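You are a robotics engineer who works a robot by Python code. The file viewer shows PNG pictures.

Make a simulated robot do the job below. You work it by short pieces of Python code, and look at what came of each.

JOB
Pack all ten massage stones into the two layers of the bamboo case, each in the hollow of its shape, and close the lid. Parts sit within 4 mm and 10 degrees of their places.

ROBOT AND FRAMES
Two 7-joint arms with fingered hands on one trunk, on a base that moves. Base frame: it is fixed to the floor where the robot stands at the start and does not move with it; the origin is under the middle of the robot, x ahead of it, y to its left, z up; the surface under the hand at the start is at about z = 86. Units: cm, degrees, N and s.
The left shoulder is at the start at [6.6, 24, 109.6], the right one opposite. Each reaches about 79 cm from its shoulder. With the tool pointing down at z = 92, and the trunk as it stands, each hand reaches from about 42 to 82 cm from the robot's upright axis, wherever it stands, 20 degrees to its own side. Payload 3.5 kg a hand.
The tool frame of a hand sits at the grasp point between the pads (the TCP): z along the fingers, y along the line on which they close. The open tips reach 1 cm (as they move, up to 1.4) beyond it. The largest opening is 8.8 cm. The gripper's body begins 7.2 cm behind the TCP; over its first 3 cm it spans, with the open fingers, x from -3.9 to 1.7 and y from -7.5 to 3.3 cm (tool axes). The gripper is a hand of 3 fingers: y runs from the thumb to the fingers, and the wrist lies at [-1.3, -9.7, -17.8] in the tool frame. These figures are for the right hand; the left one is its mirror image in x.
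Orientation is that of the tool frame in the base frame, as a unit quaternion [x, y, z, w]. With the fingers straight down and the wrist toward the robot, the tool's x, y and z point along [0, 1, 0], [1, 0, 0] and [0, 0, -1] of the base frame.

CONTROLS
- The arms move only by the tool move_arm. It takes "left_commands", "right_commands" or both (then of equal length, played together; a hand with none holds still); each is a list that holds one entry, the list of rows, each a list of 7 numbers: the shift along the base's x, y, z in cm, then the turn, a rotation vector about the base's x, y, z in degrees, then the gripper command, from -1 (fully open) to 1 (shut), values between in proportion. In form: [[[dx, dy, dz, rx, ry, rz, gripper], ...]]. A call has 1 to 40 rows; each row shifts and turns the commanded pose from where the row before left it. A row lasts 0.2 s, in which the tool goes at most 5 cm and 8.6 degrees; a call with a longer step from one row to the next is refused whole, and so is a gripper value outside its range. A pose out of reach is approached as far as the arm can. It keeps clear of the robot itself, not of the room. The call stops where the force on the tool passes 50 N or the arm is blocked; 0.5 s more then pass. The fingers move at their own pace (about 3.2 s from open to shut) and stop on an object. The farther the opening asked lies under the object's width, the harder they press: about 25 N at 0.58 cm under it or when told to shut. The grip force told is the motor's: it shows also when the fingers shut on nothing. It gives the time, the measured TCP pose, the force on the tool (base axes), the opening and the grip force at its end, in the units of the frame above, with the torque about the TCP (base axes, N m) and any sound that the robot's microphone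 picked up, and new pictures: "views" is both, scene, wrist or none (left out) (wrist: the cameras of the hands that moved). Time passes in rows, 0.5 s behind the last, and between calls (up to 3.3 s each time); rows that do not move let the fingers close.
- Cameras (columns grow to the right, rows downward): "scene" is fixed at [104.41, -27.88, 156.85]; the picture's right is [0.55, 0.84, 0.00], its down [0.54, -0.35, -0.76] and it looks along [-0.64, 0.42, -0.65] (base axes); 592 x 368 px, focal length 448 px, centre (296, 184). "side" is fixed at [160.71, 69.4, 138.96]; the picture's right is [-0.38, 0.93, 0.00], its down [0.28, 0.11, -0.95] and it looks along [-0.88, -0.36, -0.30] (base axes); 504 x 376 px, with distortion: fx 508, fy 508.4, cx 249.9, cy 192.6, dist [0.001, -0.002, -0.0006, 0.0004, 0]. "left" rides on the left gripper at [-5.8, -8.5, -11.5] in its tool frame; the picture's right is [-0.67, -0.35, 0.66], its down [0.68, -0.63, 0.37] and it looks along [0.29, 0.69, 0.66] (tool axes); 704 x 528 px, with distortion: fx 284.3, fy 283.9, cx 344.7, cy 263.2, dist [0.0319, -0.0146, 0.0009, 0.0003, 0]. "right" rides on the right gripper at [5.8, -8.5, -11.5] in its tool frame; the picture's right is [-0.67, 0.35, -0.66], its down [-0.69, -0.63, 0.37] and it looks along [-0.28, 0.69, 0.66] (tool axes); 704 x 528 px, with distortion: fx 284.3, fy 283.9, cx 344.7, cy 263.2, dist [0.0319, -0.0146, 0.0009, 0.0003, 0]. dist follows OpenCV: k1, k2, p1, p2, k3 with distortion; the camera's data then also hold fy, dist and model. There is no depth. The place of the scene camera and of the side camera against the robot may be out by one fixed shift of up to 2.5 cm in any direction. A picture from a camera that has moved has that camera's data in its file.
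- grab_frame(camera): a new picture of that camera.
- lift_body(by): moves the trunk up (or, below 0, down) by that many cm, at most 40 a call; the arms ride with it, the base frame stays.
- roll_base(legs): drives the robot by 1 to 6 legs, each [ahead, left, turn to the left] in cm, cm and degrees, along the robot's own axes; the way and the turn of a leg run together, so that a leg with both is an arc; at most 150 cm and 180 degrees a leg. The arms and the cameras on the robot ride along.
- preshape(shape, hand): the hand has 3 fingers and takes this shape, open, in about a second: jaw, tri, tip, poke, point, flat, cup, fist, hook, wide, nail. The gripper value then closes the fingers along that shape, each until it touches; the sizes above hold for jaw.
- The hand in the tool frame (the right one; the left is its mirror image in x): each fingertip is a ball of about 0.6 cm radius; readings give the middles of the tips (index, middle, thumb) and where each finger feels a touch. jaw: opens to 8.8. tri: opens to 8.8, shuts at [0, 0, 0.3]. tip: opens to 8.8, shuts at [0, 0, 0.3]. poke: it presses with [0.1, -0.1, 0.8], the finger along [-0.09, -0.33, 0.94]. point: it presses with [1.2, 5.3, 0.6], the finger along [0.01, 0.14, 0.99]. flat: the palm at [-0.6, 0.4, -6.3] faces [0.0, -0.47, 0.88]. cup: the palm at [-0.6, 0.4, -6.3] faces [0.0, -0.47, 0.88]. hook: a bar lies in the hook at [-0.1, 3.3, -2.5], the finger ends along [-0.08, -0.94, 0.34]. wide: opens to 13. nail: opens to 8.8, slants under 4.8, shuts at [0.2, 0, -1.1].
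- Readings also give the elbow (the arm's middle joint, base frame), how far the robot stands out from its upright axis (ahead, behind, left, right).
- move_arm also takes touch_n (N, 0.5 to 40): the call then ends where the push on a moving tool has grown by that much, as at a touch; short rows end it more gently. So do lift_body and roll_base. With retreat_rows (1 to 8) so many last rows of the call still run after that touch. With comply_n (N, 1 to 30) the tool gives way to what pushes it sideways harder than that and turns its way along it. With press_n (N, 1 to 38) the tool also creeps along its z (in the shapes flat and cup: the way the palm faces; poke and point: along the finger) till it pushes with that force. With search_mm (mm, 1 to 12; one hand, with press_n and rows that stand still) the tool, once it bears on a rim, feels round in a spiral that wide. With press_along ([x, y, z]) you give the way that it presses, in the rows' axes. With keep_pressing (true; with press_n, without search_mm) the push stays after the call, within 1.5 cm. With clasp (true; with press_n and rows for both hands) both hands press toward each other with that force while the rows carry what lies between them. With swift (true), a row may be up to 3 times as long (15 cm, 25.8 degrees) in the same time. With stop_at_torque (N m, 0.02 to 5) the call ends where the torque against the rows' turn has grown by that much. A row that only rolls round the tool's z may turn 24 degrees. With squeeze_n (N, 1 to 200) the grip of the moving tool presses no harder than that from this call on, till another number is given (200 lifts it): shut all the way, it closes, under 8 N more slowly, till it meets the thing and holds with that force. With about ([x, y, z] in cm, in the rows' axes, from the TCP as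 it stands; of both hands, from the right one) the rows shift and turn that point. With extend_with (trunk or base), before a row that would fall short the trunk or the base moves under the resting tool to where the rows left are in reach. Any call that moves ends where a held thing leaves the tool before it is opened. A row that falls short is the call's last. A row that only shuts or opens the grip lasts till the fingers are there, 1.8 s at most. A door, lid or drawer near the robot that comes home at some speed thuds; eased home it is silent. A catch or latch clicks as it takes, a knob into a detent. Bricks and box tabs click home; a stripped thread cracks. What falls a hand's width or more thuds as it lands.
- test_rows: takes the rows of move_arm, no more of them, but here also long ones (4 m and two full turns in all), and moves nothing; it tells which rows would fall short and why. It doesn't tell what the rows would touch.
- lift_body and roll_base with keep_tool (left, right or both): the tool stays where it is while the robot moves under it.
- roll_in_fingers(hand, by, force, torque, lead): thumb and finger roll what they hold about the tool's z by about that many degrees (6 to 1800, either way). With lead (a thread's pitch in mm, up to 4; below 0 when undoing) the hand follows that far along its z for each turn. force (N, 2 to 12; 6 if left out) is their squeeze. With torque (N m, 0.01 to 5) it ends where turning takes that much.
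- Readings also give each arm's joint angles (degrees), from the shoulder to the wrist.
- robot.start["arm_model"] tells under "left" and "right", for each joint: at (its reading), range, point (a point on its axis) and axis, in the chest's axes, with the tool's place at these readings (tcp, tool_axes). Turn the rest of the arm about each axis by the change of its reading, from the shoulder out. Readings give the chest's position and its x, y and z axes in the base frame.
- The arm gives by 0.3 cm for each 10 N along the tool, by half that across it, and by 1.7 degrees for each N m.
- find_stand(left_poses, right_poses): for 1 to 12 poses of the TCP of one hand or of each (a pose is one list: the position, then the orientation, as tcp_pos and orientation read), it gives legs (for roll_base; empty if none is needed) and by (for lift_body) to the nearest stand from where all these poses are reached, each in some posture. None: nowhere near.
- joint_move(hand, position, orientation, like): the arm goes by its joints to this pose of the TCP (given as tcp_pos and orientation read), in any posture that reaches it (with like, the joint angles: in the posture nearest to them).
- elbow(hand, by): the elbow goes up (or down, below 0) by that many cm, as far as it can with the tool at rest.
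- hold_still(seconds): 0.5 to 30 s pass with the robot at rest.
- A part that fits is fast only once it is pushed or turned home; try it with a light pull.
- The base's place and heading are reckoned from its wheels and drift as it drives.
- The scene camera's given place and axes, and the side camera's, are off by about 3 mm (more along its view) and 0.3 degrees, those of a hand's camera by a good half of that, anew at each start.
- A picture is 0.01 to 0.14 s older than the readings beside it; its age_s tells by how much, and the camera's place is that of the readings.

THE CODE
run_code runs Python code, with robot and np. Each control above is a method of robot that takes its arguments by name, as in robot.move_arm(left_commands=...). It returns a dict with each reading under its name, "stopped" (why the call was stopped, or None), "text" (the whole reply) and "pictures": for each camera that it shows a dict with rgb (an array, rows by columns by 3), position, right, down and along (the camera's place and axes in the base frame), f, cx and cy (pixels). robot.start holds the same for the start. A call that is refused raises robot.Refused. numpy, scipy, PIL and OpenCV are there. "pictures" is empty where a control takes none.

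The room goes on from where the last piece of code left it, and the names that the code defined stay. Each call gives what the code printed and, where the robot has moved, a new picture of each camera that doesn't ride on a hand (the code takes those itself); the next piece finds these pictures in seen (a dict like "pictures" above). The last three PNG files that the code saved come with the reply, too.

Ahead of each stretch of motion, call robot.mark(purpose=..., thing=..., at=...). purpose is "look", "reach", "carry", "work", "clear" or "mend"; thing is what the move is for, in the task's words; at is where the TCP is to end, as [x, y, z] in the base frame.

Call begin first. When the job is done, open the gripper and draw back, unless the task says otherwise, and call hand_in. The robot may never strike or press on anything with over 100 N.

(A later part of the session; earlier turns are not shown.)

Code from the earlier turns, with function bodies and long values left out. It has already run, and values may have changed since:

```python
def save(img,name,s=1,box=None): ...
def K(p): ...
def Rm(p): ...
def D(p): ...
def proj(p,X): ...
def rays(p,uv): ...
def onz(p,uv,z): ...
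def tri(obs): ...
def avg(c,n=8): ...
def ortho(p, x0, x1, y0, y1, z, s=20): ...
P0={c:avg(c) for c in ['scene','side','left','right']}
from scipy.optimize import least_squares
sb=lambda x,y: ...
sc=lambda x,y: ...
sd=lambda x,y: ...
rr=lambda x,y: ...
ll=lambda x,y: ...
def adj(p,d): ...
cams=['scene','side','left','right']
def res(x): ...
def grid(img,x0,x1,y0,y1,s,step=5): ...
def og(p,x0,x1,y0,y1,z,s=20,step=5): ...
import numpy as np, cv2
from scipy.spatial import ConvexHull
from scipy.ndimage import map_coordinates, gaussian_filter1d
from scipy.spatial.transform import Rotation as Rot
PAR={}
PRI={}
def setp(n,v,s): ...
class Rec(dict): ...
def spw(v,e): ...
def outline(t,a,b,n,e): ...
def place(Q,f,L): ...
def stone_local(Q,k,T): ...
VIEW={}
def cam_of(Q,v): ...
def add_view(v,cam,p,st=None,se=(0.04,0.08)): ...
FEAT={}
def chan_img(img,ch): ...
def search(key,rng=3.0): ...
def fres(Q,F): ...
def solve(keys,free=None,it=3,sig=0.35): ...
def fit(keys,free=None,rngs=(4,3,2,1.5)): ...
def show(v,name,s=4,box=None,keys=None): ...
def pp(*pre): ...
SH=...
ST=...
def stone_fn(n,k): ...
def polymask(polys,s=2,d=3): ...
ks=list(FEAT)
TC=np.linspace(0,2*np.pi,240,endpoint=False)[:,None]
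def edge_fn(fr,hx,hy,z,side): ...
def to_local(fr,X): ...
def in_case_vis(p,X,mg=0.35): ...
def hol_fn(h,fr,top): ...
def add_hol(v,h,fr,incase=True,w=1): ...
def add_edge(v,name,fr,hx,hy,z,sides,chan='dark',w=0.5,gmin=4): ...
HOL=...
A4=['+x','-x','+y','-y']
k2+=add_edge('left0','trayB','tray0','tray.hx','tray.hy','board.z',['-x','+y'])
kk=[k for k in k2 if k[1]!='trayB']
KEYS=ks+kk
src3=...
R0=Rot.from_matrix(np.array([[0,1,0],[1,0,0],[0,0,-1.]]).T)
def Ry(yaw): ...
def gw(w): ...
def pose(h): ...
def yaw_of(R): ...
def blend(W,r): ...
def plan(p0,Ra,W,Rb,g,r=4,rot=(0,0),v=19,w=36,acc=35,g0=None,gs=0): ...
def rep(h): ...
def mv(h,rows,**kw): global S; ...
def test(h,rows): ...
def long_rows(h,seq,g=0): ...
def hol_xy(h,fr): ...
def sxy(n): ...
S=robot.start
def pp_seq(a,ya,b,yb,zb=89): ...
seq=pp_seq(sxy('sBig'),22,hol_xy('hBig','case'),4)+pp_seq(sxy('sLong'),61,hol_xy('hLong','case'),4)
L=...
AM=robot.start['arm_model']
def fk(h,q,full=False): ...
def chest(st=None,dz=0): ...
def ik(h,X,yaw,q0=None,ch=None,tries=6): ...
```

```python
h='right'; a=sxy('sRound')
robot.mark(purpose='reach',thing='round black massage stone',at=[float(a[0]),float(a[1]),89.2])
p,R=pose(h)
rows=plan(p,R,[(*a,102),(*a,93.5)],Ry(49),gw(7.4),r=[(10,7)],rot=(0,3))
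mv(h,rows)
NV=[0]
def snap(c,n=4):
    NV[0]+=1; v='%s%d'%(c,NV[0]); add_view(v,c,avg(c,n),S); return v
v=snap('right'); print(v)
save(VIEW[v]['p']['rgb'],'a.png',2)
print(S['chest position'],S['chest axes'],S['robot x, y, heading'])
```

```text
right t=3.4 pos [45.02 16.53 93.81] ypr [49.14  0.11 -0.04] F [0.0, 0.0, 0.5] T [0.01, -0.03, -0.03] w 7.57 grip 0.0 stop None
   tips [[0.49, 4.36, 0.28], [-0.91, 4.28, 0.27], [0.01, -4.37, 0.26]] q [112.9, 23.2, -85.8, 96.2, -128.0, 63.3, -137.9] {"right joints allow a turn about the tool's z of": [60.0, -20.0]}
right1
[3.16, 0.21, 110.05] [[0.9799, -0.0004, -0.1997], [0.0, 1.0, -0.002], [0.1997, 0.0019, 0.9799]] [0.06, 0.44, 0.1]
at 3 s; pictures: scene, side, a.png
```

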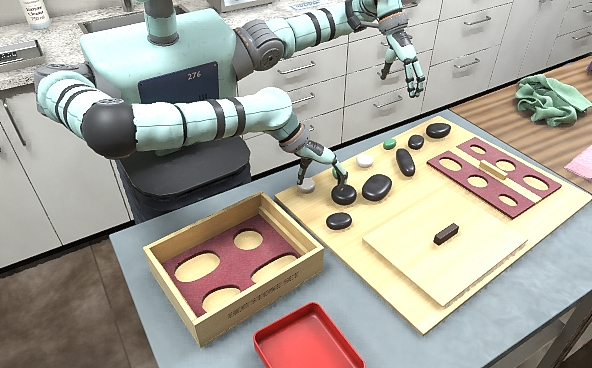

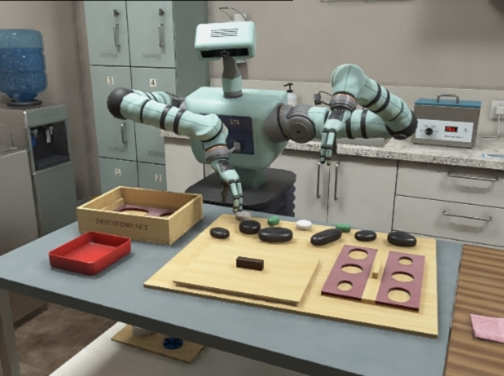

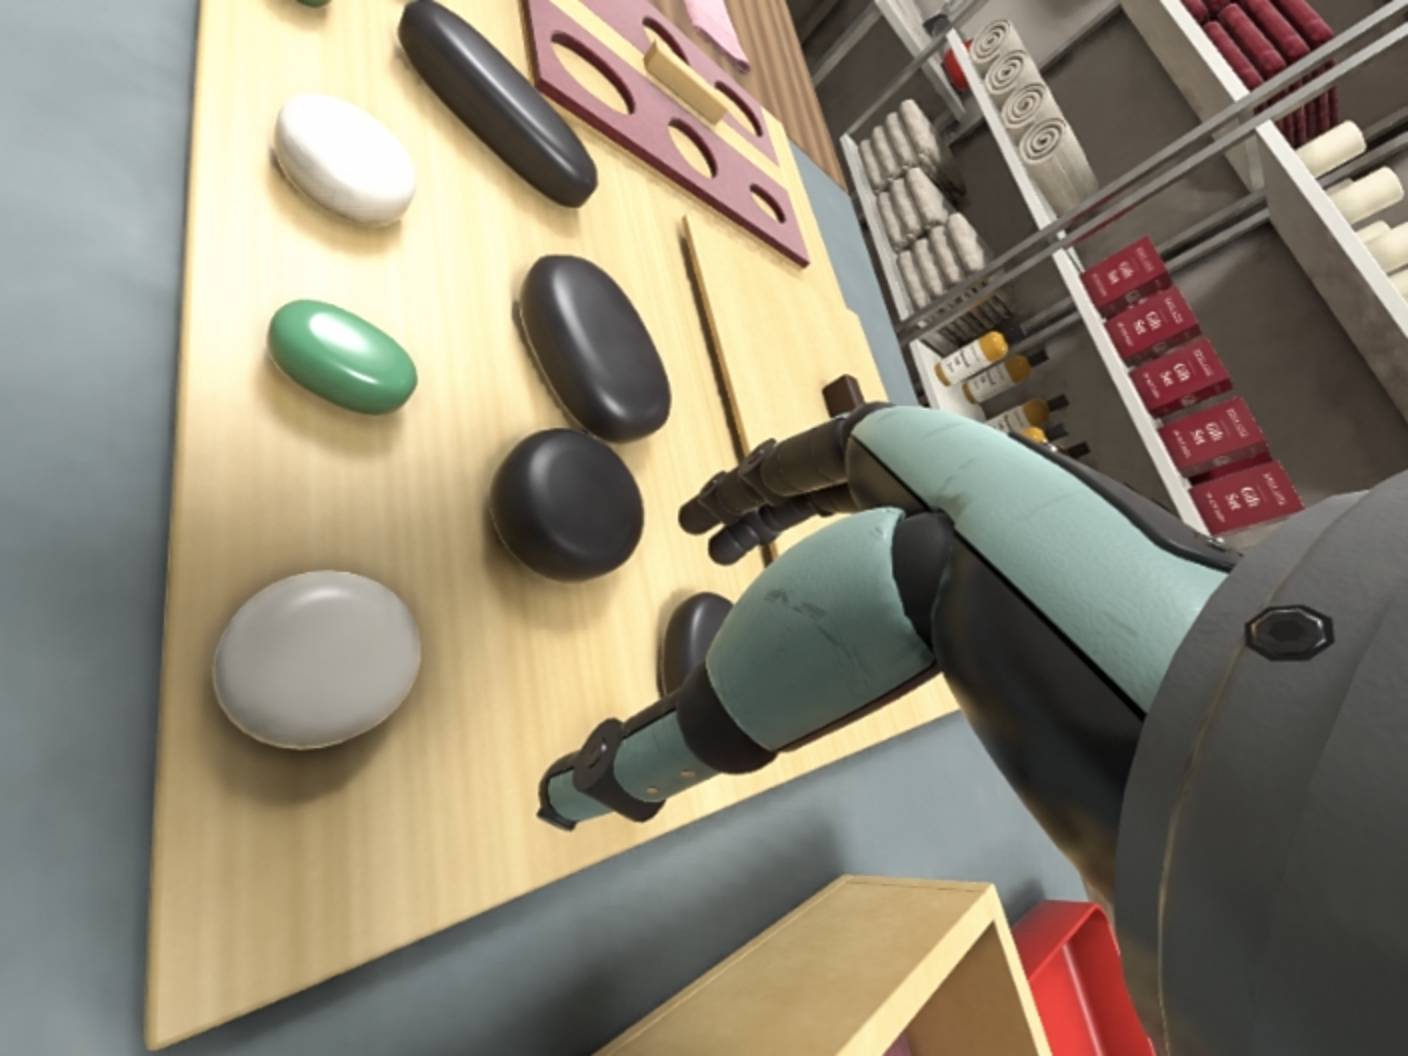

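```python
CT={}
for c in ['left','right']:
    Rt=Rot.from_quat(robot.start[c+'_orientation']).as_matrix(); p=P0[c]
    CT[c]=(Rt.T@(p['position']-np.array(robot.start[c+'_tcp_pos'])),Rm(p)@Rt); print(CT[c])
def tcp_from(c,p):
    Rt=Rot.from_matrix(Rm(p).T@CT[c][1]); return p['position']-Rt.apply(CT[c][0]),Rt
t,Rt=tcp_from('right',VIEW[v]['p']); print(t,yaw_of(Rt))
print(robot.grab_frame(camera='right').keys())
def add_stones(v,ns):
    o=[]
    for n in ns:
        k=ST[n][0]; FEAT[(v,n)]=dict(view=v,fn=stone_fn(n,k),kind='sil',chan={'white':'white','green':'green'}.get(k,'dark'),w=0.4 if k=='white' else 1); o.append((v,n))
    return o
kn=add_stones(v,['sRound','sBig','sLong','sWhA','sWhB','sGrA'])
for hh in ['hOv1','hWh1','hGr1']: kn+=add_hol(v,hh,'tray0',False)
print(fit(kn,lambda n:n.startswith(v),(6,4,2))); pp(v)
KEYS+=kn
print(fit(KEYS,None,(2,1.5)))
pp('sh',*cams,'left0','right0',v,'board','st',*SH,*ST,'case','tray0')
show(v,'a.png',4,(90,0,430,390))
```

```text
(array([ -5.91,  -8.45, -11.59]), array([[-0.67, -0.35,  0.65],
       [ 0.68, -0.63,  0.37],
       [ 0.29,  0.69,  0.66]]))
(array([  5.88,  -8.62, -11.64]), array([[-0.67,  0.35, -0.66],
       [-0.69, -0.63,  0.37],
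       [-0.29,  0.7 ,  0.66]]))
[45.08 16.48 93.62] [49.06  0.26 -0.01]
dict_keys(['stopped', 'text', 'taken', 'pictures'])
0.2284557241774461
right1 e0=0.18(0.01) e1=0.13(0.01) e2=-0.11(0.01) e3=-0.00(0.03) e4=-0.18(0.03) e5=-0.04(0.02)
0.09981177747555398
sh 0=-0.04(0.36) 1=-0.11(0.31) 2=-1.09(0.29)
scene d0=0.15(0.26) d1=-0.04(0.23) d2=-0.03(0.32) d3=0.13(0.06) d4=-0.31(0.10) d5=0.33(0.07) bias=-0.10(0.04)
side d0=-0.10(0.25) d1=0.05(0.24) d2=0.31(0.33) d3=-0.24(0.07) d4=0.01(0.12) d5=-0.11(0.05) bias=-0.13(0.05)
left d0=0.07(0.11) d1=-0.15(0.10) d2=-0.26(0.12) d3=0.01(0.11) d4=0.02(0.10) d5=0.10(0.10) bias=-0.21(0.07)
right d0=0.07(0.10) d1=0.14(0.09) d2=0.25(0.12) d3=0.03(0.09) d4=0.20(0.08) d5=-0.23(0.08) bias=-0.06(0.06)
left0 e0=-0.00(0.04) e1=-0.01(0.04) e2=0.00(0.04) e3=0.02(0.07) e4=0.01(0.07) e5=-0.01(0.07)
right0 e0=-0.02(0.04) e1=0.00(0.04) e2=0.02(0.04) e3=-0.02(0.07) e4=0.06(0.07) e5=0.03(0.06)
right1 e0=0.02(0.04) e1=0.01(0.04) e2=-0.02(0.04) e3=0.04(0.07) e4=-0.09(0.07) e5=-0.00(0.06)
board z=87.29(0.16)
st m=3.99(0.66) m2=3.38(0.19)
big a=4.36(0.02) h=1.32(0.04) n=2.52(0.03) e=0.01(0.01) b=2.86(0.02)
long a=4.97(0.02) h=1.33(0.04) n=2.75(0.05) e=-0.00(0.01) b=1.80(0.01)
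egg a=3.58(0.02) h=1.34(0.04) n=1.97(0.03) e=0.22(0.02) b=2.49(0.02)
round a=2.88(0.01) h=1.32(0.04) n=2.00(0.00) e=0.00(0.00)
oval a=2.78(0.01) h=1.03(0.04) n=2.29(0.03) e=-0.00(0.01) b=1.97(0.01)
white a=2.12(0.01) h=1.04(0.04) n=2.00(0.00) e=0.00(0.00)
green a=1.96(0.01) h=1.04(0.04) n=2.33(0.04) e=0.00(0.01) b=1.25(0.01)
sBig x=48.44(0.09) y=30.29(0.09) th=112.32(0.30)
sLong x=44.97(0.10) y=42.49(0.10) th=150.85(0.21)
sEgg x=39.55(0.11) y=60.04(0.13) th=77.70(0.60)
sRound x=45.06(0.08) y=16.30(0.08) th=0.00(0.00)
sOvA x=52.12(0.09) y=16.51(0.08) th=72.54(0.60)
sOvB x=39.85(0.10) y=51.27(0.11) th=121.26(0.93)
sWhA x=38.62(0.08) y=17.24(0.07) th=0.00(0.00)
sWhB x=38.73(0.08) y=34.80(0.09) th=0.00(0.00)
sGrA x=38.82(0.08) y=26.33(0.08) th=159.80(0.45)
sGrB x=36.78(0.09) y=44.90(0.10) th=97.07(0.68)
case x=50.70(0.10) y=-7.39(0.10) th=4.11(0.11) top=93.34(0.16) ox=10.37(0.03) oy=13.37(0.04) ix=9.49(0.03) iy=12.44(0.04) foam=87.95(0.16) dep=0.84(0.05) clr=0.15(0.02)
tray0 x=59.36(0.33) y=57.10(0.13) th=91.53(0.18) foam=88.38(0.16)
at 3 s; pictures: a.png
```

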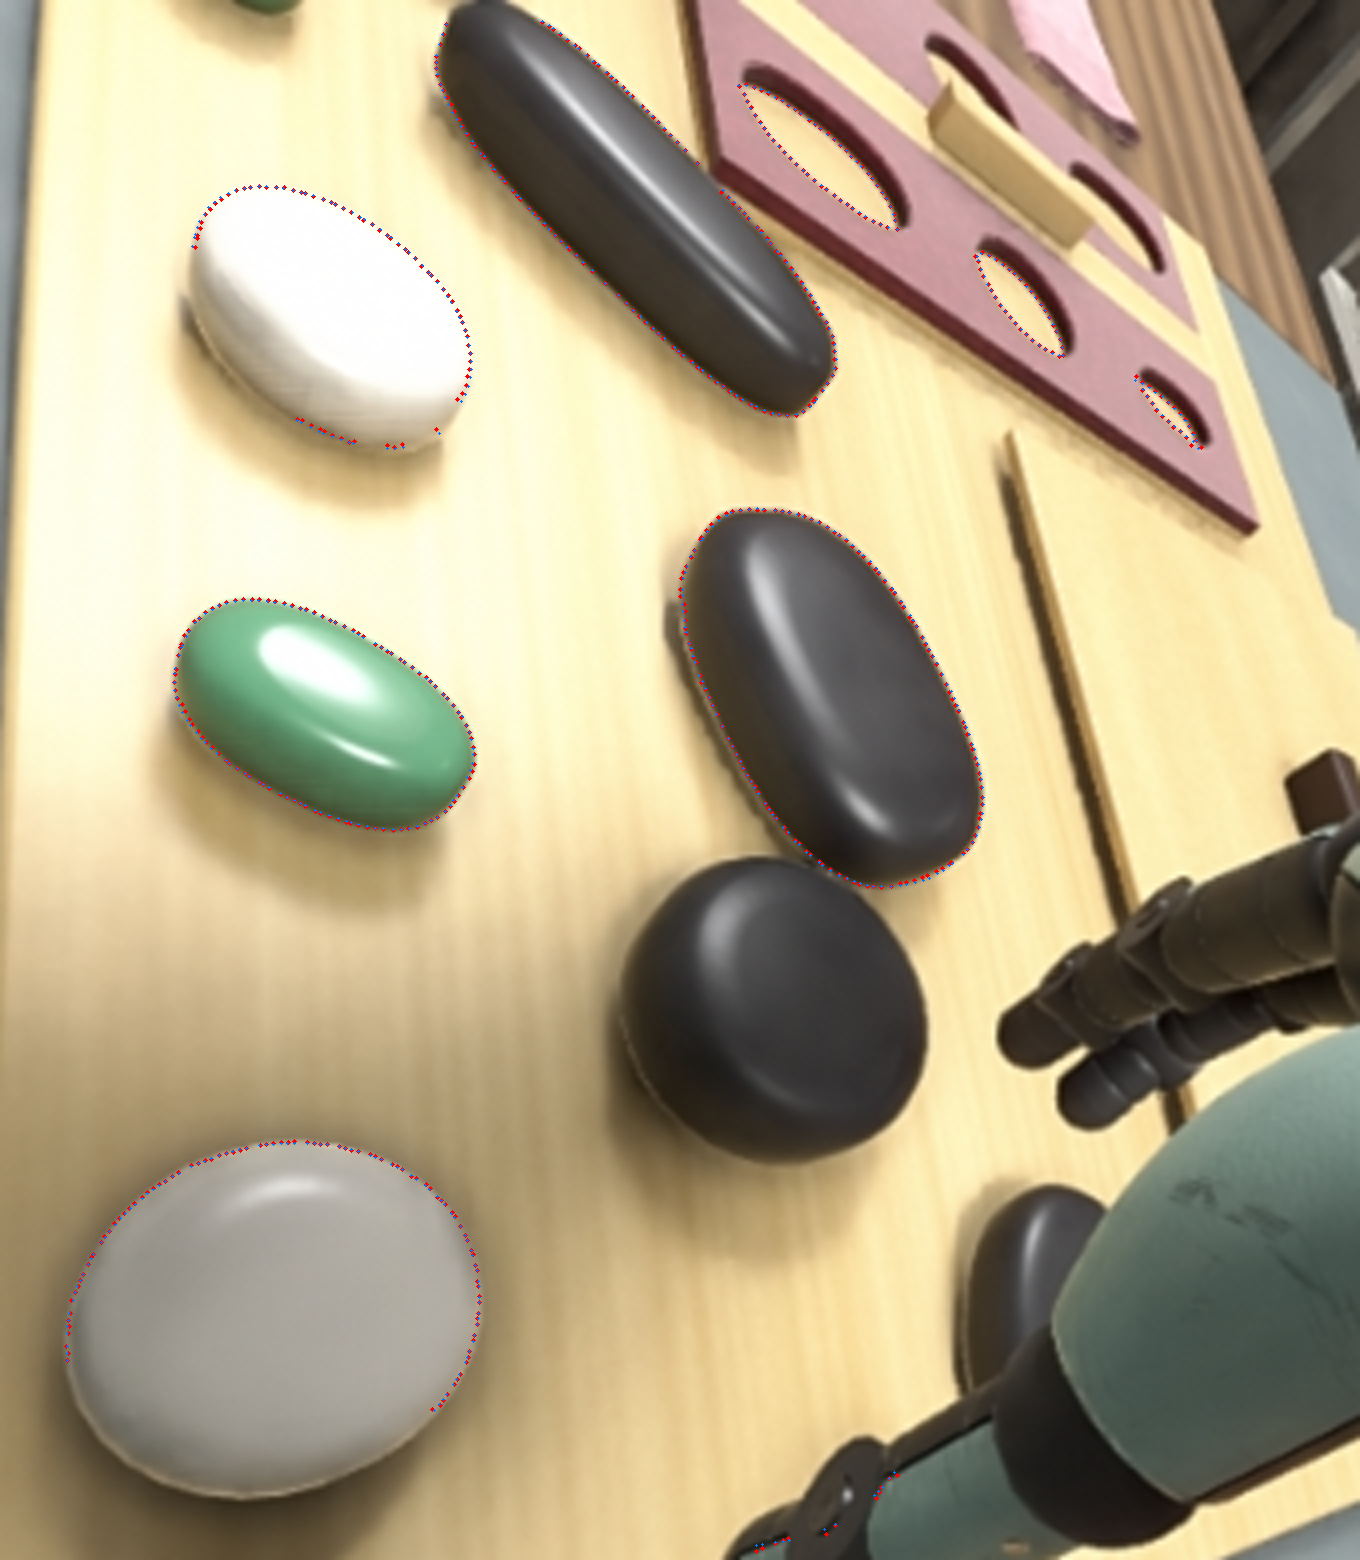

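```python
KEYS.remove((v,'sRound')); del FEAT[(v,'sRound')]
vs=snap('scene'); vd=snap('side')
X=onz(cam_of(PAR,v),[(283,252)],88.6)[0]; print(X)
def new_stone(n,k,X,th):
    ST[n]=(k,X[0],X[1],th); setp(n+'.x',X[0],3);setp(n+'.y',X[1],3);setp(n+'.th',th,30 if SH[k][1] else 0)
new_stone('sRound2','round',X,0)
kn=sum([add_stones(q,['sRound2']) for q in (v,vs,vd)],[])
print(fit(kn,lambda n:n.startswith('sRound2')))
KEYS+=kn
print(fit(KEYS,None,(1.5,)))
pp('sh',*cams,'board','sRound','sRound2','sBig','sGrA','sWhA','sOvA','case')
def diffimg(a,b,name,s=2):
    d=np.abs(VIEW[a]['p']['rgb']-VIEW[b]['p']['rgb']); save(np.clip(d*3,0,255),name,s)
diffimg('scene0',vs,'a.png',2.5); show(vs,'b.png',8,(270,120,450,240))
```

```text
[45.92 22.38 88.6 ]
0.15612303823187398
0.09976301913482959
sh 0=0.10(0.36) 1=-0.13(0.31) 2=-1.09(0.29)
scene d0=0.09(0.26) d1=-0.05(0.23) d2=-0.05(0.32) d3=0.15(0.06) d4=-0.30(0.10) d5=0.34(0.07) bias=-0.09(0.04)
side d0=-0.07(0.25) d1=0.08(0.24) d2=0.20(0.33) d3=-0.23(0.07) d4=0.04(0.12) d5=-0.09(0.05) bias=-0.14(0.04)
left d0=0.05(0.11) d1=-0.10(0.10) d2=-0.25(0.12) d3=-0.00(0.11) d4=0.02(0.09) d5=0.11(0.10) bias=-0.17(0.07)
right d0=0.07(0.10) d1=0.13(0.09) d2=0.22(0.12) d3=-0.01(0.09) d4=0.18(0.08) d5=-0.26(0.08) bias=-0.04(0.06)
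board z=87.21(0.16)
sRound x=45.06(0.08) y=16.34(0.08) th=0.00(0.00)
sRound2 x=46.17(0.09) y=22.45(0.08) th=0.00(0.00)
sBig x=48.45(0.09) y=30.34(0.09) th=112.31(0.29)
sGrA x=38.81(0.08) y=26.37(0.08) th=159.76(0.45)
sWhA x=38.61(0.08) y=17.26(0.07) th=0.00(0.00)
sOvA x=52.13(0.09) y=16.54(0.08) th=72.52(0.60)
case x=50.72(0.10) y=-7.41(0.10) th=4.11(0.11) top=93.28(0.16) ox=10.39(0.03) oy=13.39(0.04) ix=9.50(0.03) iy=12.46(0.04) foam=87.87(0.16) dep=0.83(0.05) clr=0.16(0.02)
at 3 s; pictures: a.png, b.png
```

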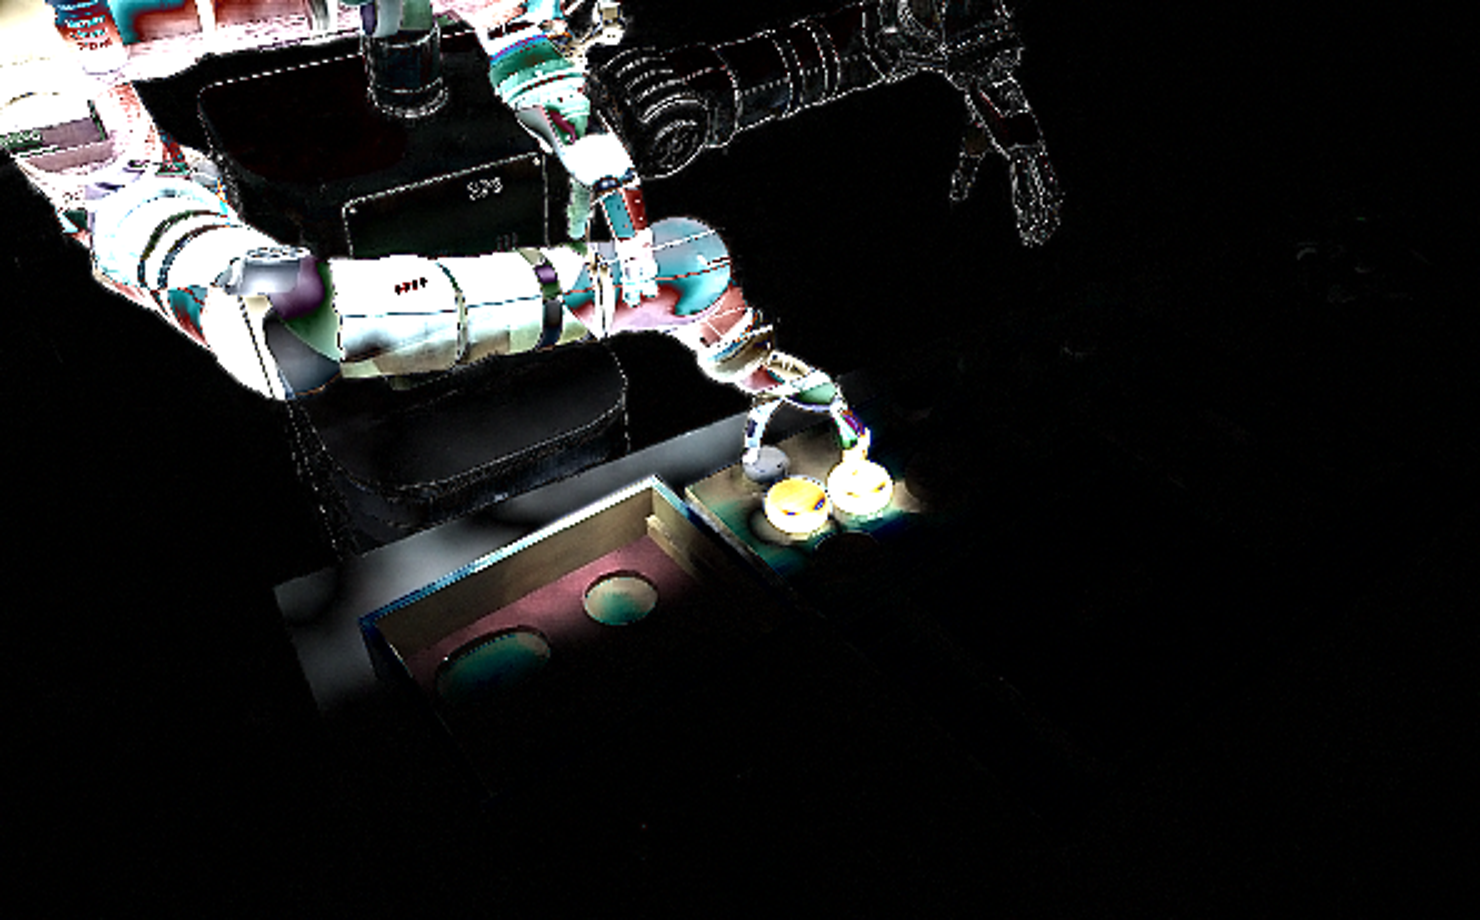

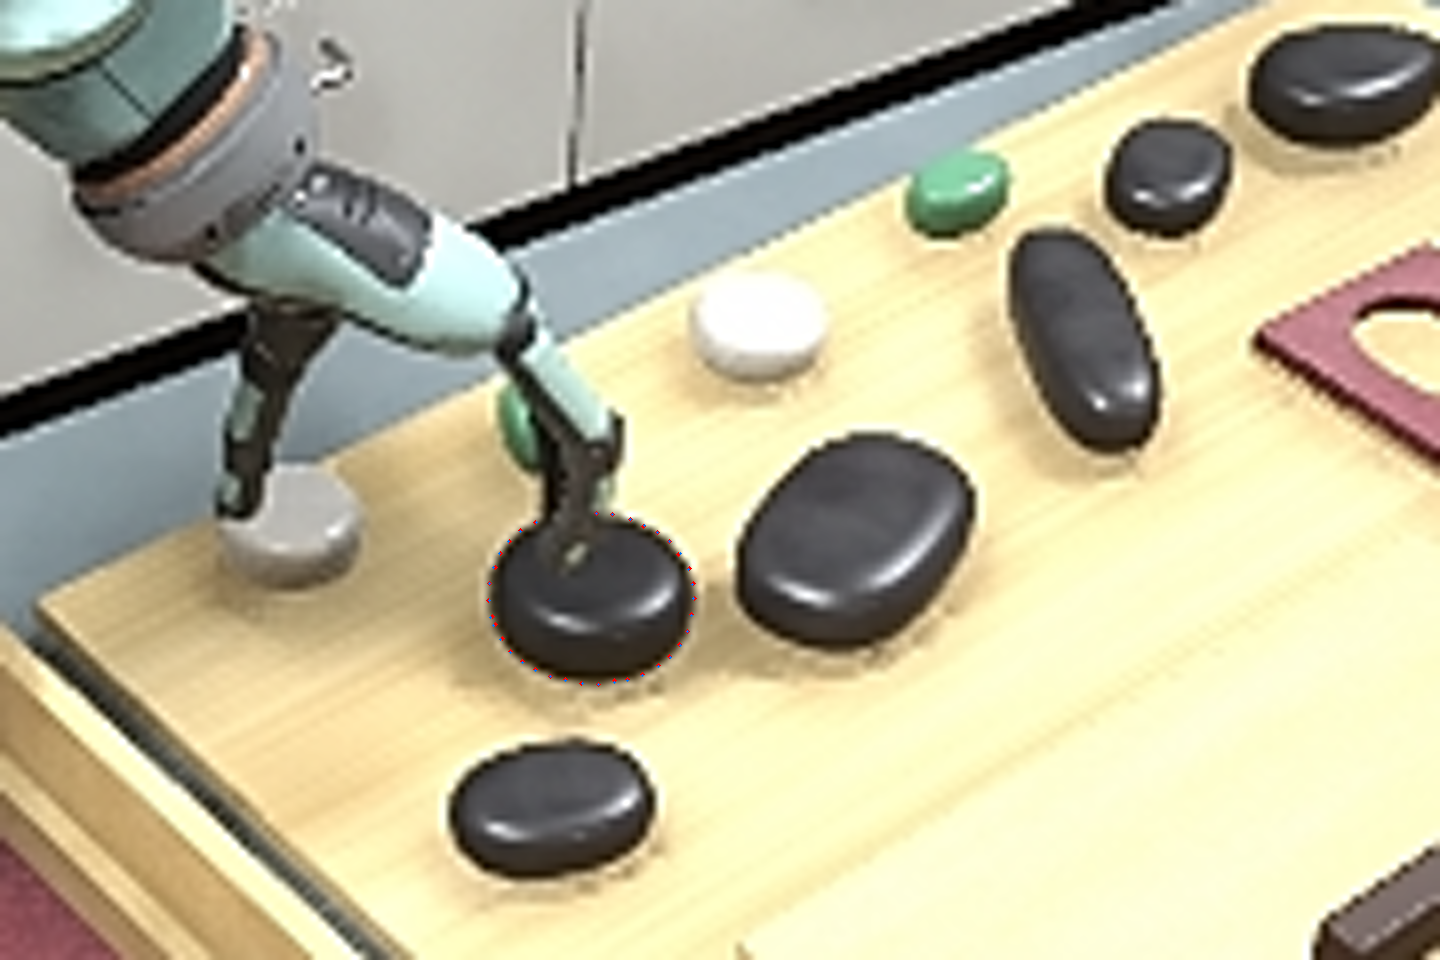

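```python
ON=['sBig','sLong','sEgg','sRound2','sOvA','sOvB','sWhA','sWhB','sGrA','sGrB']
def st_outline(n):
    return stone_fn(n,ST[n][0])(PAR,np.c_[TC[:,0],0*TC[:,0]])[:,:2]
def clearance(h,n,yaw,w,xy=None):
    sx=1 if h=='right' else -1; r=w/2+.6
    tips=Ry(yaw).apply([[.5*sx,r,0],[-.9*sx,r,0],[0,-r,0]])[:,:2]+(sxy(n) if xy is None else xy)
    return min((round(float(np.min(np.linalg.norm(st_outline(m)[:,None]-tips[None],axis=2)))-.6,2),m) for m in ON if m!=n)
for y in (10,15,20,25,30): print(y,clearance('right','sRound2',y,7.2))
def now(h):
    return tcp_from(h,robot.grab_frame(camera=h)['pictures'][h])
a=sxy('sRound2'); p,R=now('right'); print(p,yaw_of(R))
rows=plan(p,R,[(*a,93.0),(*a,89.0)],Ry(22),gw(7.2),r=2.5,rot=(0,3),v=12)
test('right',rows)
test('right',[[0,0,0,0,0,0,gw(7.4)]])
print(S['text'])
```

```text
10 (1.92, 'sBig')
15 (1.56, 'sBig')
20 (1.19, 'sBig')
25 (0.84, 'sBig')
30 (0.5, 'sBig')
[45.08 16.48 93.62] [49.06  0.26 -0.01]
every row is in reach
right fingertips at the last pose, as now bent (base frame): [[49.9, 24.6, 88.9], [50.4, 23.3, 88.8], [42.0, 20.9, 88.8]]
every row is in reach
right fingertips at the last pose, as now bent (base frame): [[47.4, 20.2, 93.4], [48.5, 19.2, 93.4], [42.1, 13.3, 93.4]]
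time_s: 3.4
left_tcp_pos: [40.01, 41.31, 107.56]
left_orientation: [0.707, 0.707, -0.001, 0.0]
left_force: [0.2, -0.1, 1.1]
left_torque: [-0.02, 0.03, -0.01]
left_gripper_width: 8.76
left_finger_force: 0.0
left_shape: jaw
left_fingertips: [[-0.49, 4.92, 0.11], [0.84, 4.97, 0.38], [0.05, -5.03, 0.09]]
left_joint angles: [-8.4, 90.6, 52.6, 121.4, 122.2, -103.2, 62.6]
left_elbow: [7.56, 54.42, 111.68]
right_tcp_pos: [45.02, 16.53, 93.81]
right_orientation: [0.349, 0.937, -0.001, 0.0]
right_force: [0.0, 0.0, 0.5]
right_torque: [0.01, -0.03, -0.03]
right_gripper_width: 7.57
right_finger_force: 0.0
right_shape: jaw
right_fingertips: [[0.49, 4.36, 0.28], [-0.91, 4.28, 0.27], [0.01, -4.37, 0.26]]
right_joint angles: [112.9, 23.2, -85.8, 96.2, -128.0, 63.3, -137.9]
right_elbow: [38.77, -19.75, 117.6]
right joints allow a turn about the tool's z of: [60.0, -20.0]
trunk travel left (down, up): [-18.1, 27.3]
robot x, y, heading: [0.06, 0.44, 0.1]
stands out: [50.3, 23.0, 60.9, 29.6]
chest position: [3.16, 0.21, 110.05]
chest axes: [[0.9799, -0.0004, -0.1997], [0.0, 1.0, -0.002], [0.1997, 0.0019, 0.9799]]
at 3 s; pictures: scene, side
```

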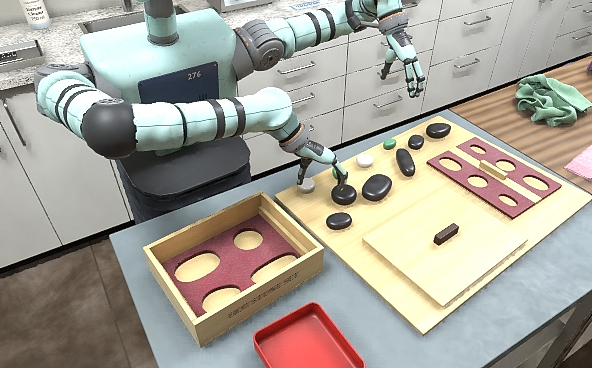

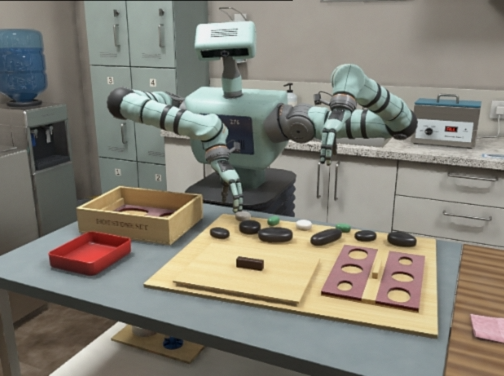

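```python
robot.mark(purpose='reach',thing='round black massage stone',at=[float(a[0]),float(a[1]),89.0])
mv('right',rows)
v=snap('right'); p,R=tcp_from('right',VIEW[v]['p']); print(p,yaw_of(R))
def tips_overlay(v,name,s=4,box=(190,170,470,450)):
    c=VIEW[v]['cam']; p=cam_of(PAR,v); t,R=tcp_from(c,VIEW[v]['p'])
    img=np.clip(p['rgb'],0,255).astype(np.uint8)
    im=cv2.resize(img[box[1]:box[3],box[0]:box[2]],None,fx=s,fy=s,interpolation=cv2.INTER_CUBIC)
    f=lambda q:tuple(int(round(z)) for z in (q-np.array(box[:2])+.5)*s-.5)
    sp=np.random.RandomState(0).randn(600,3); sp=sp/np.linalg.norm(sp,axis=1,keepdims=True)*.6
    for tp in VIEW[v]['st'][c+'_fingertips']:
        uv=proj(p,t+R.apply(tp)+sp); H=uv[ConvexHull(uv).vertices]
        cv2.polylines(im,[np.array([f(q) for q in H])],True,(255,0,0),1)
    save(im,name)
tips_overlay(v,'b.png'); save(VIEW[v]['p']['rgb'],'a.png',2)
```

```text
right t=5.5 pos [46.11 22.62 89.18] ypr [21.92 -0.38 -0.16] F [-0.4, 0.2, -0.3] T [0.03, -0.01, -0.03] w 7.12 grip 0.0 stop None
   tips [[0.53, 4.21, 0.31], [-0.91, 4.17, 0.35], [0.06, -4.34, 0.33]] q [116.0, 3.3, -91.7, 76.6, -136.8, 75.8, -114.0] {"right joints allow a turn about the tool's z of": [0.0, -40.0]}
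[46.21 22.61 89.02] [22.   -0.39 -0.04]
at 5 s; pictures: scene, side, b.png, a.png
```

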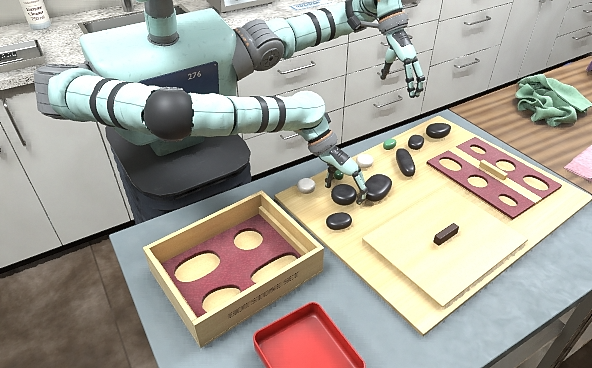

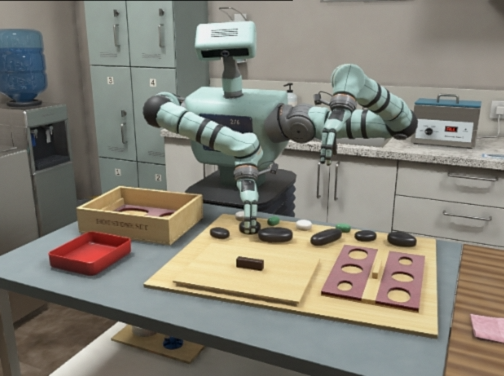

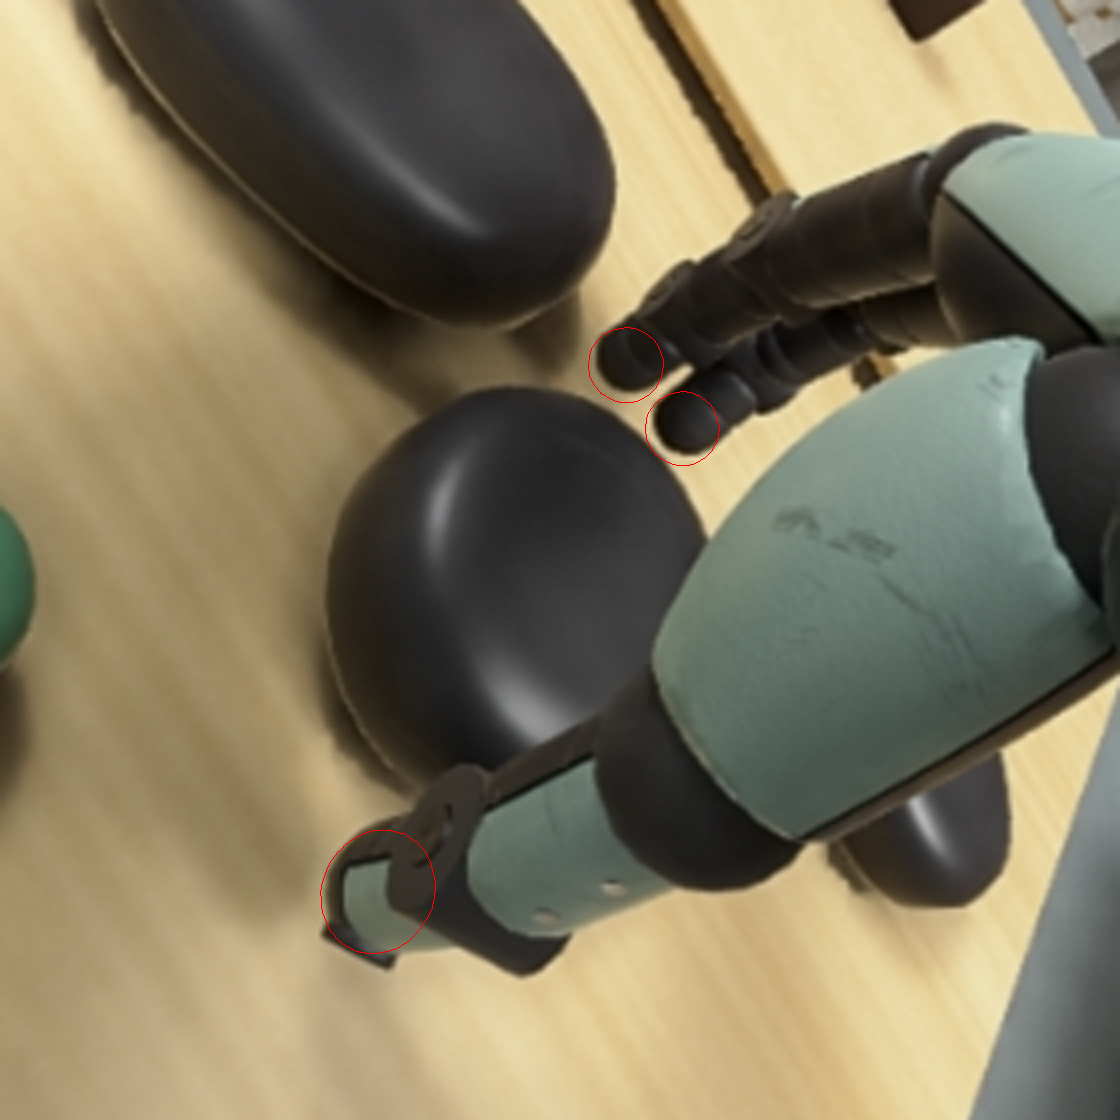

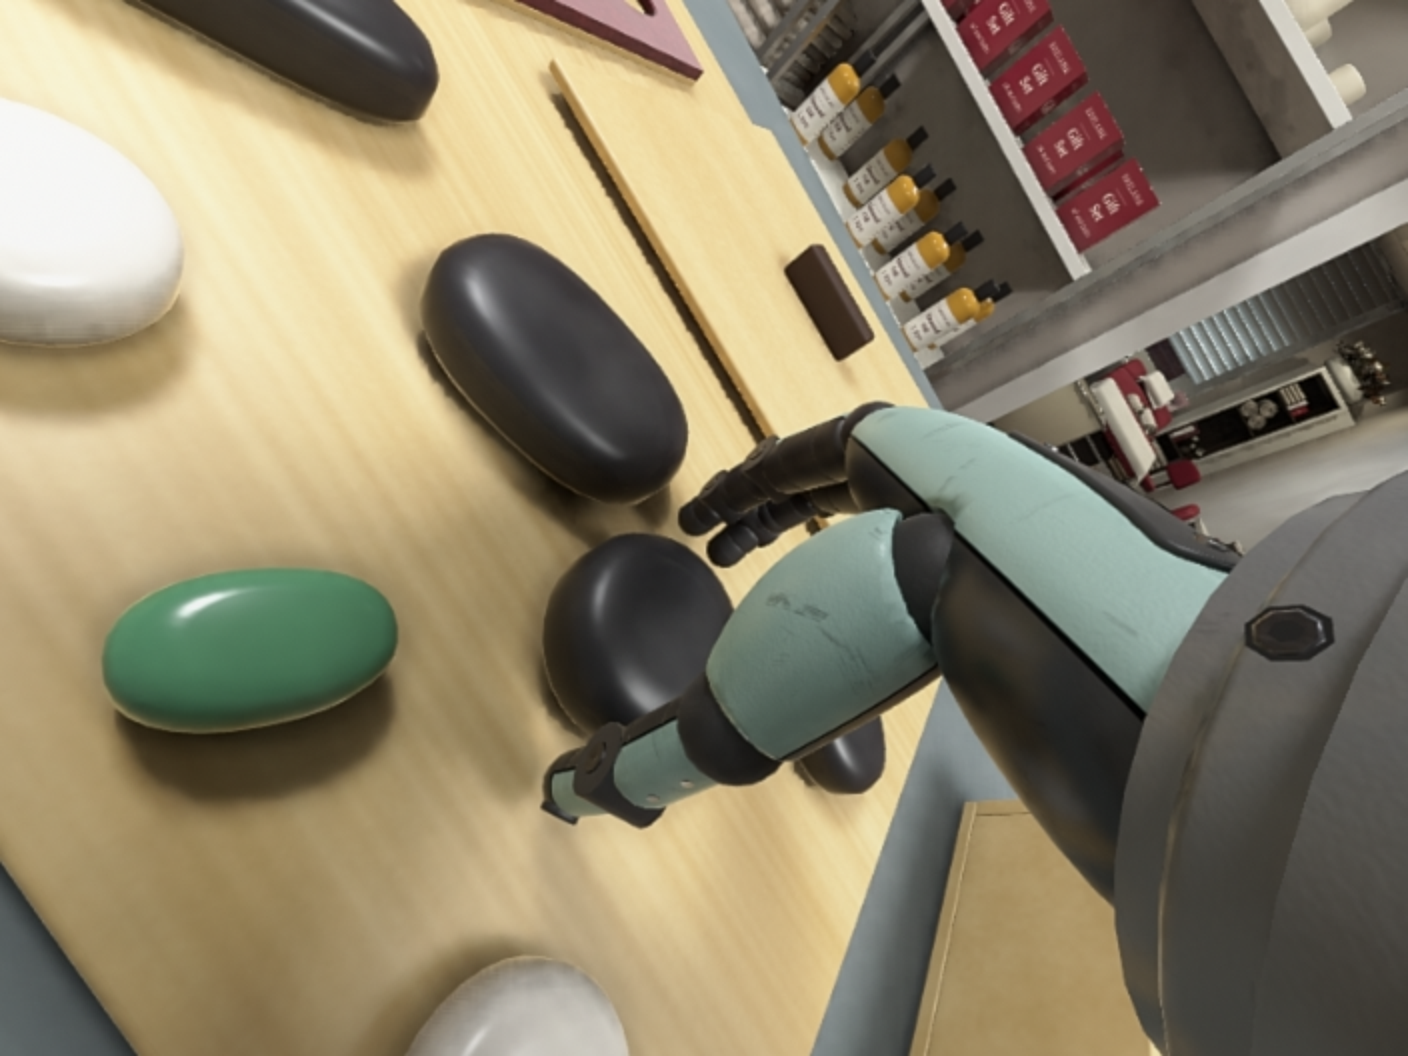

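```python
CT['right']=(np.array([5.8,-8.5,-11.5]),CT['right'][1]); CT['left']=(np.array([-5.8,-8.5,-11.5]),CT['left'][1])
def hand_mask(v):
    c=VIEW[v]['cam']; p=cam_of(PAR,v); t,R=tcp_from(c,VIEW[v]['p'])
    body=np.array([(1408,470),(1240,560),(1020,432),(870,402),(845,420),(845,510),(760,570),(705,655),(672,700),(680,760),(745,790),(790,760),(920,680),(1115,900),(1140,1056),(1408,1056)])/2.
    base=np.array([(425,222),(425,247),(350,365)],float); mid=np.array([(380,234),(385,255),(305,385)],float)
    if c=='left':
        for q in (body,base,mid): q[:,0]=689.4-q[:,0]
    M=np.zeros((528,704),np.uint8); cv2.fillPoly(M,[body.astype(np.int32)],1)
    uv=proj(p,t+R.apply(VIEW[v]['st'][c+'_fingertips']))
    for i in range(3):
        r0,r1=(9,18) if i<2 else (17,24)
        an=np.linspace(0,6.28,20); ci=np.c_[np.cos(an),np.sin(an)]
        m=mid[i] if i<2 else (0.6*uv[i]+0.4*base[i]+[0,6])
        pts=np.r_[uv[i]+r0*ci,base[i]+r1*ci,m+(r1-2)*ci].astype(np.int32)
        cv2.fillConvexPoly(M,cv2.convexHull(pts),1)
    VIEW[v]['mask']=cv2.dilate(M,np.ones((7,7),np.uint8))>0
_snap=snap
def snap(c,n=4):
    v=_snap(c,n)
    if c in('left','right'): hand_mask(v)
    return v
hand_mask(v)
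for q in ('left0','right0','right1',v):
    for i in range(3): PRI['%s.e%d'%(q,i)]=(0,0.06)
kn=add_stones(v,['sRound2','sBig','sGrA','sOvA','sLong'])
print(fit(kn,lambda n:n.startswith(v+'.'),(6,4,2))); pp(v)
KEYS+=kn
print(fit(KEYS,None,(1.5,)))
pp('sh',*cams,'left0','right0','right1',v,'board','st',*SH,*ST,'case','tray0')
show(v,'a.png',3,(30,0,460,420))
```

```text
0.19932645777330438
right4 e0=-0.04(0.00) e1=-0.05(0.00) e2=0.02(0.01) e3=-0.02(0.02) e4=-0.09(0.05) e5=0.02(0.02)
0.10719852494230463
sh 0=0.22(0.35) 1=-0.11(0.30) 2=-1.04(0.30)
scene d0=0.04(0.26) d1=-0.06(0.23) d2=-0.10(0.32) d3=0.14(0.06) d4=-0.30(0.09) d5=0.35(0.07) bias=-0.10(0.03)
side d0=-0.04(0.25) d1=0.11(0.24) d2=0.13(0.32) d3=-0.23(0.07) d4=0.05(0.11) d5=-0.09(0.05) bias=-0.13(0.04)
left d0=0.02(0.12) d1=-0.09(0.10) d2=-0.22(0.14) d3=-0.01(0.10) d4=0.01(0.09) d5=0.13(0.09) bias=-0.20(0.06)
right d0=0.06(0.11) d1=0.13(0.09) d2=0.21(0.13) d3=-0.00(0.08) d4=0.21(0.07) d5=-0.25(0.08) bias=-0.06(0.06)
left0 e0=-0.00(0.06) e1=-0.01(0.06) e2=0.01(0.06) e3=0.02(0.07) e4=0.01(0.07) e5=-0.02(0.07)
right0 e0=-0.02(0.05) e1=0.01(0.05) e2=0.02(0.05) e3=0.01(0.06) e4=0.04(0.07) e5=0.01(0.06)
right1 e0=0.04(0.05) e1=0.03(0.05) e2=-0.02(0.04) e3=-0.02(0.06) e4=-0.06(0.06) e5=0.01(0.05)
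right4 e0=-0.02(0.04) e1=-0.03(0.04) e2=-0.00(0.04) e3=-0.00(0.05) e4=-0.04(0.07) e5=-0.00(0.05)
board z=87.20(0.16)
st m=4.03(0.56) m2=3.44(0.15)
big a=4.37(0.01) h=1.33(0.03) n=2.52(0.03) e=0.00(0.01) b=2.86(0.01)
long a=4.99(0.02) h=1.33(0.03) n=2.74(0.04) e=-0.00(0.01) b=1.80(0.01)
egg a=3.59(0.02) h=1.34(0.04) n=1.97(0.03) e=0.22(0.02) b=2.50(0.02)
round a=2.88(0.01) h=1.32(0.03) n=2.00(0.00) e=0.00(0.00)
oval a=2.79(0.01) h=1.01(0.03) n=2.30(0.03) e=-0.01(0.01) b=1.98(0.01)
white a=2.13(0.01) h=1.04(0.03) n=2.00(0.00) e=0.00(0.00)
green a=1.98(0.01) h=1.04(0.03) n=2.28(0.03) e=0.00(0.01) b=1.26(0.01)
sBig x=48.48(0.10) y=30.37(0.09) th=112.47(0.24)
sLong x=45.01(0.10) y=42.62(0.10) th=150.87(0.19)
sEgg x=39.58(0.11) y=60.23(0.13) th=77.77(0.59)
sRound x=45.09(0.10) y=16.37(0.09) th=0.00(0.00)
sOvA x=52.16(0.10) y=16.56(0.09) th=72.39(0.57)
sOvB x=39.88(0.11) y=51.43(0.11) th=120.88(0.92)
sWhA x=38.63(0.09) y=17.28(0.09) th=0.00(0.00)
sWhB x=38.74(0.10) y=34.91(0.09) th=0.00(0.00)
sGrA x=38.83(0.09) y=26.41(0.09) th=159.26(0.26)
sGrB x=36.79(0.10) y=45.03(0.10) th=97.07(0.68)
sRound2 x=46.21(0.10) y=22.48(0.09) th=0.00(0.00)
case x=50.74(0.11) y=-7.42(0.11) th=4.09(0.11) top=93.25(0.15) ox=10.40(0.03) oy=13.41(0.03) ix=9.52(0.03) iy=12.49(0.03) foam=87.83(0.16) dep=0.83(0.05) clr=0.16(0.02)
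tray0 x=59.43(0.33) y=57.28(0.13) th=91.48(0.18) foam=88.28(0.15)
at 5 s; pictures: a.png
```

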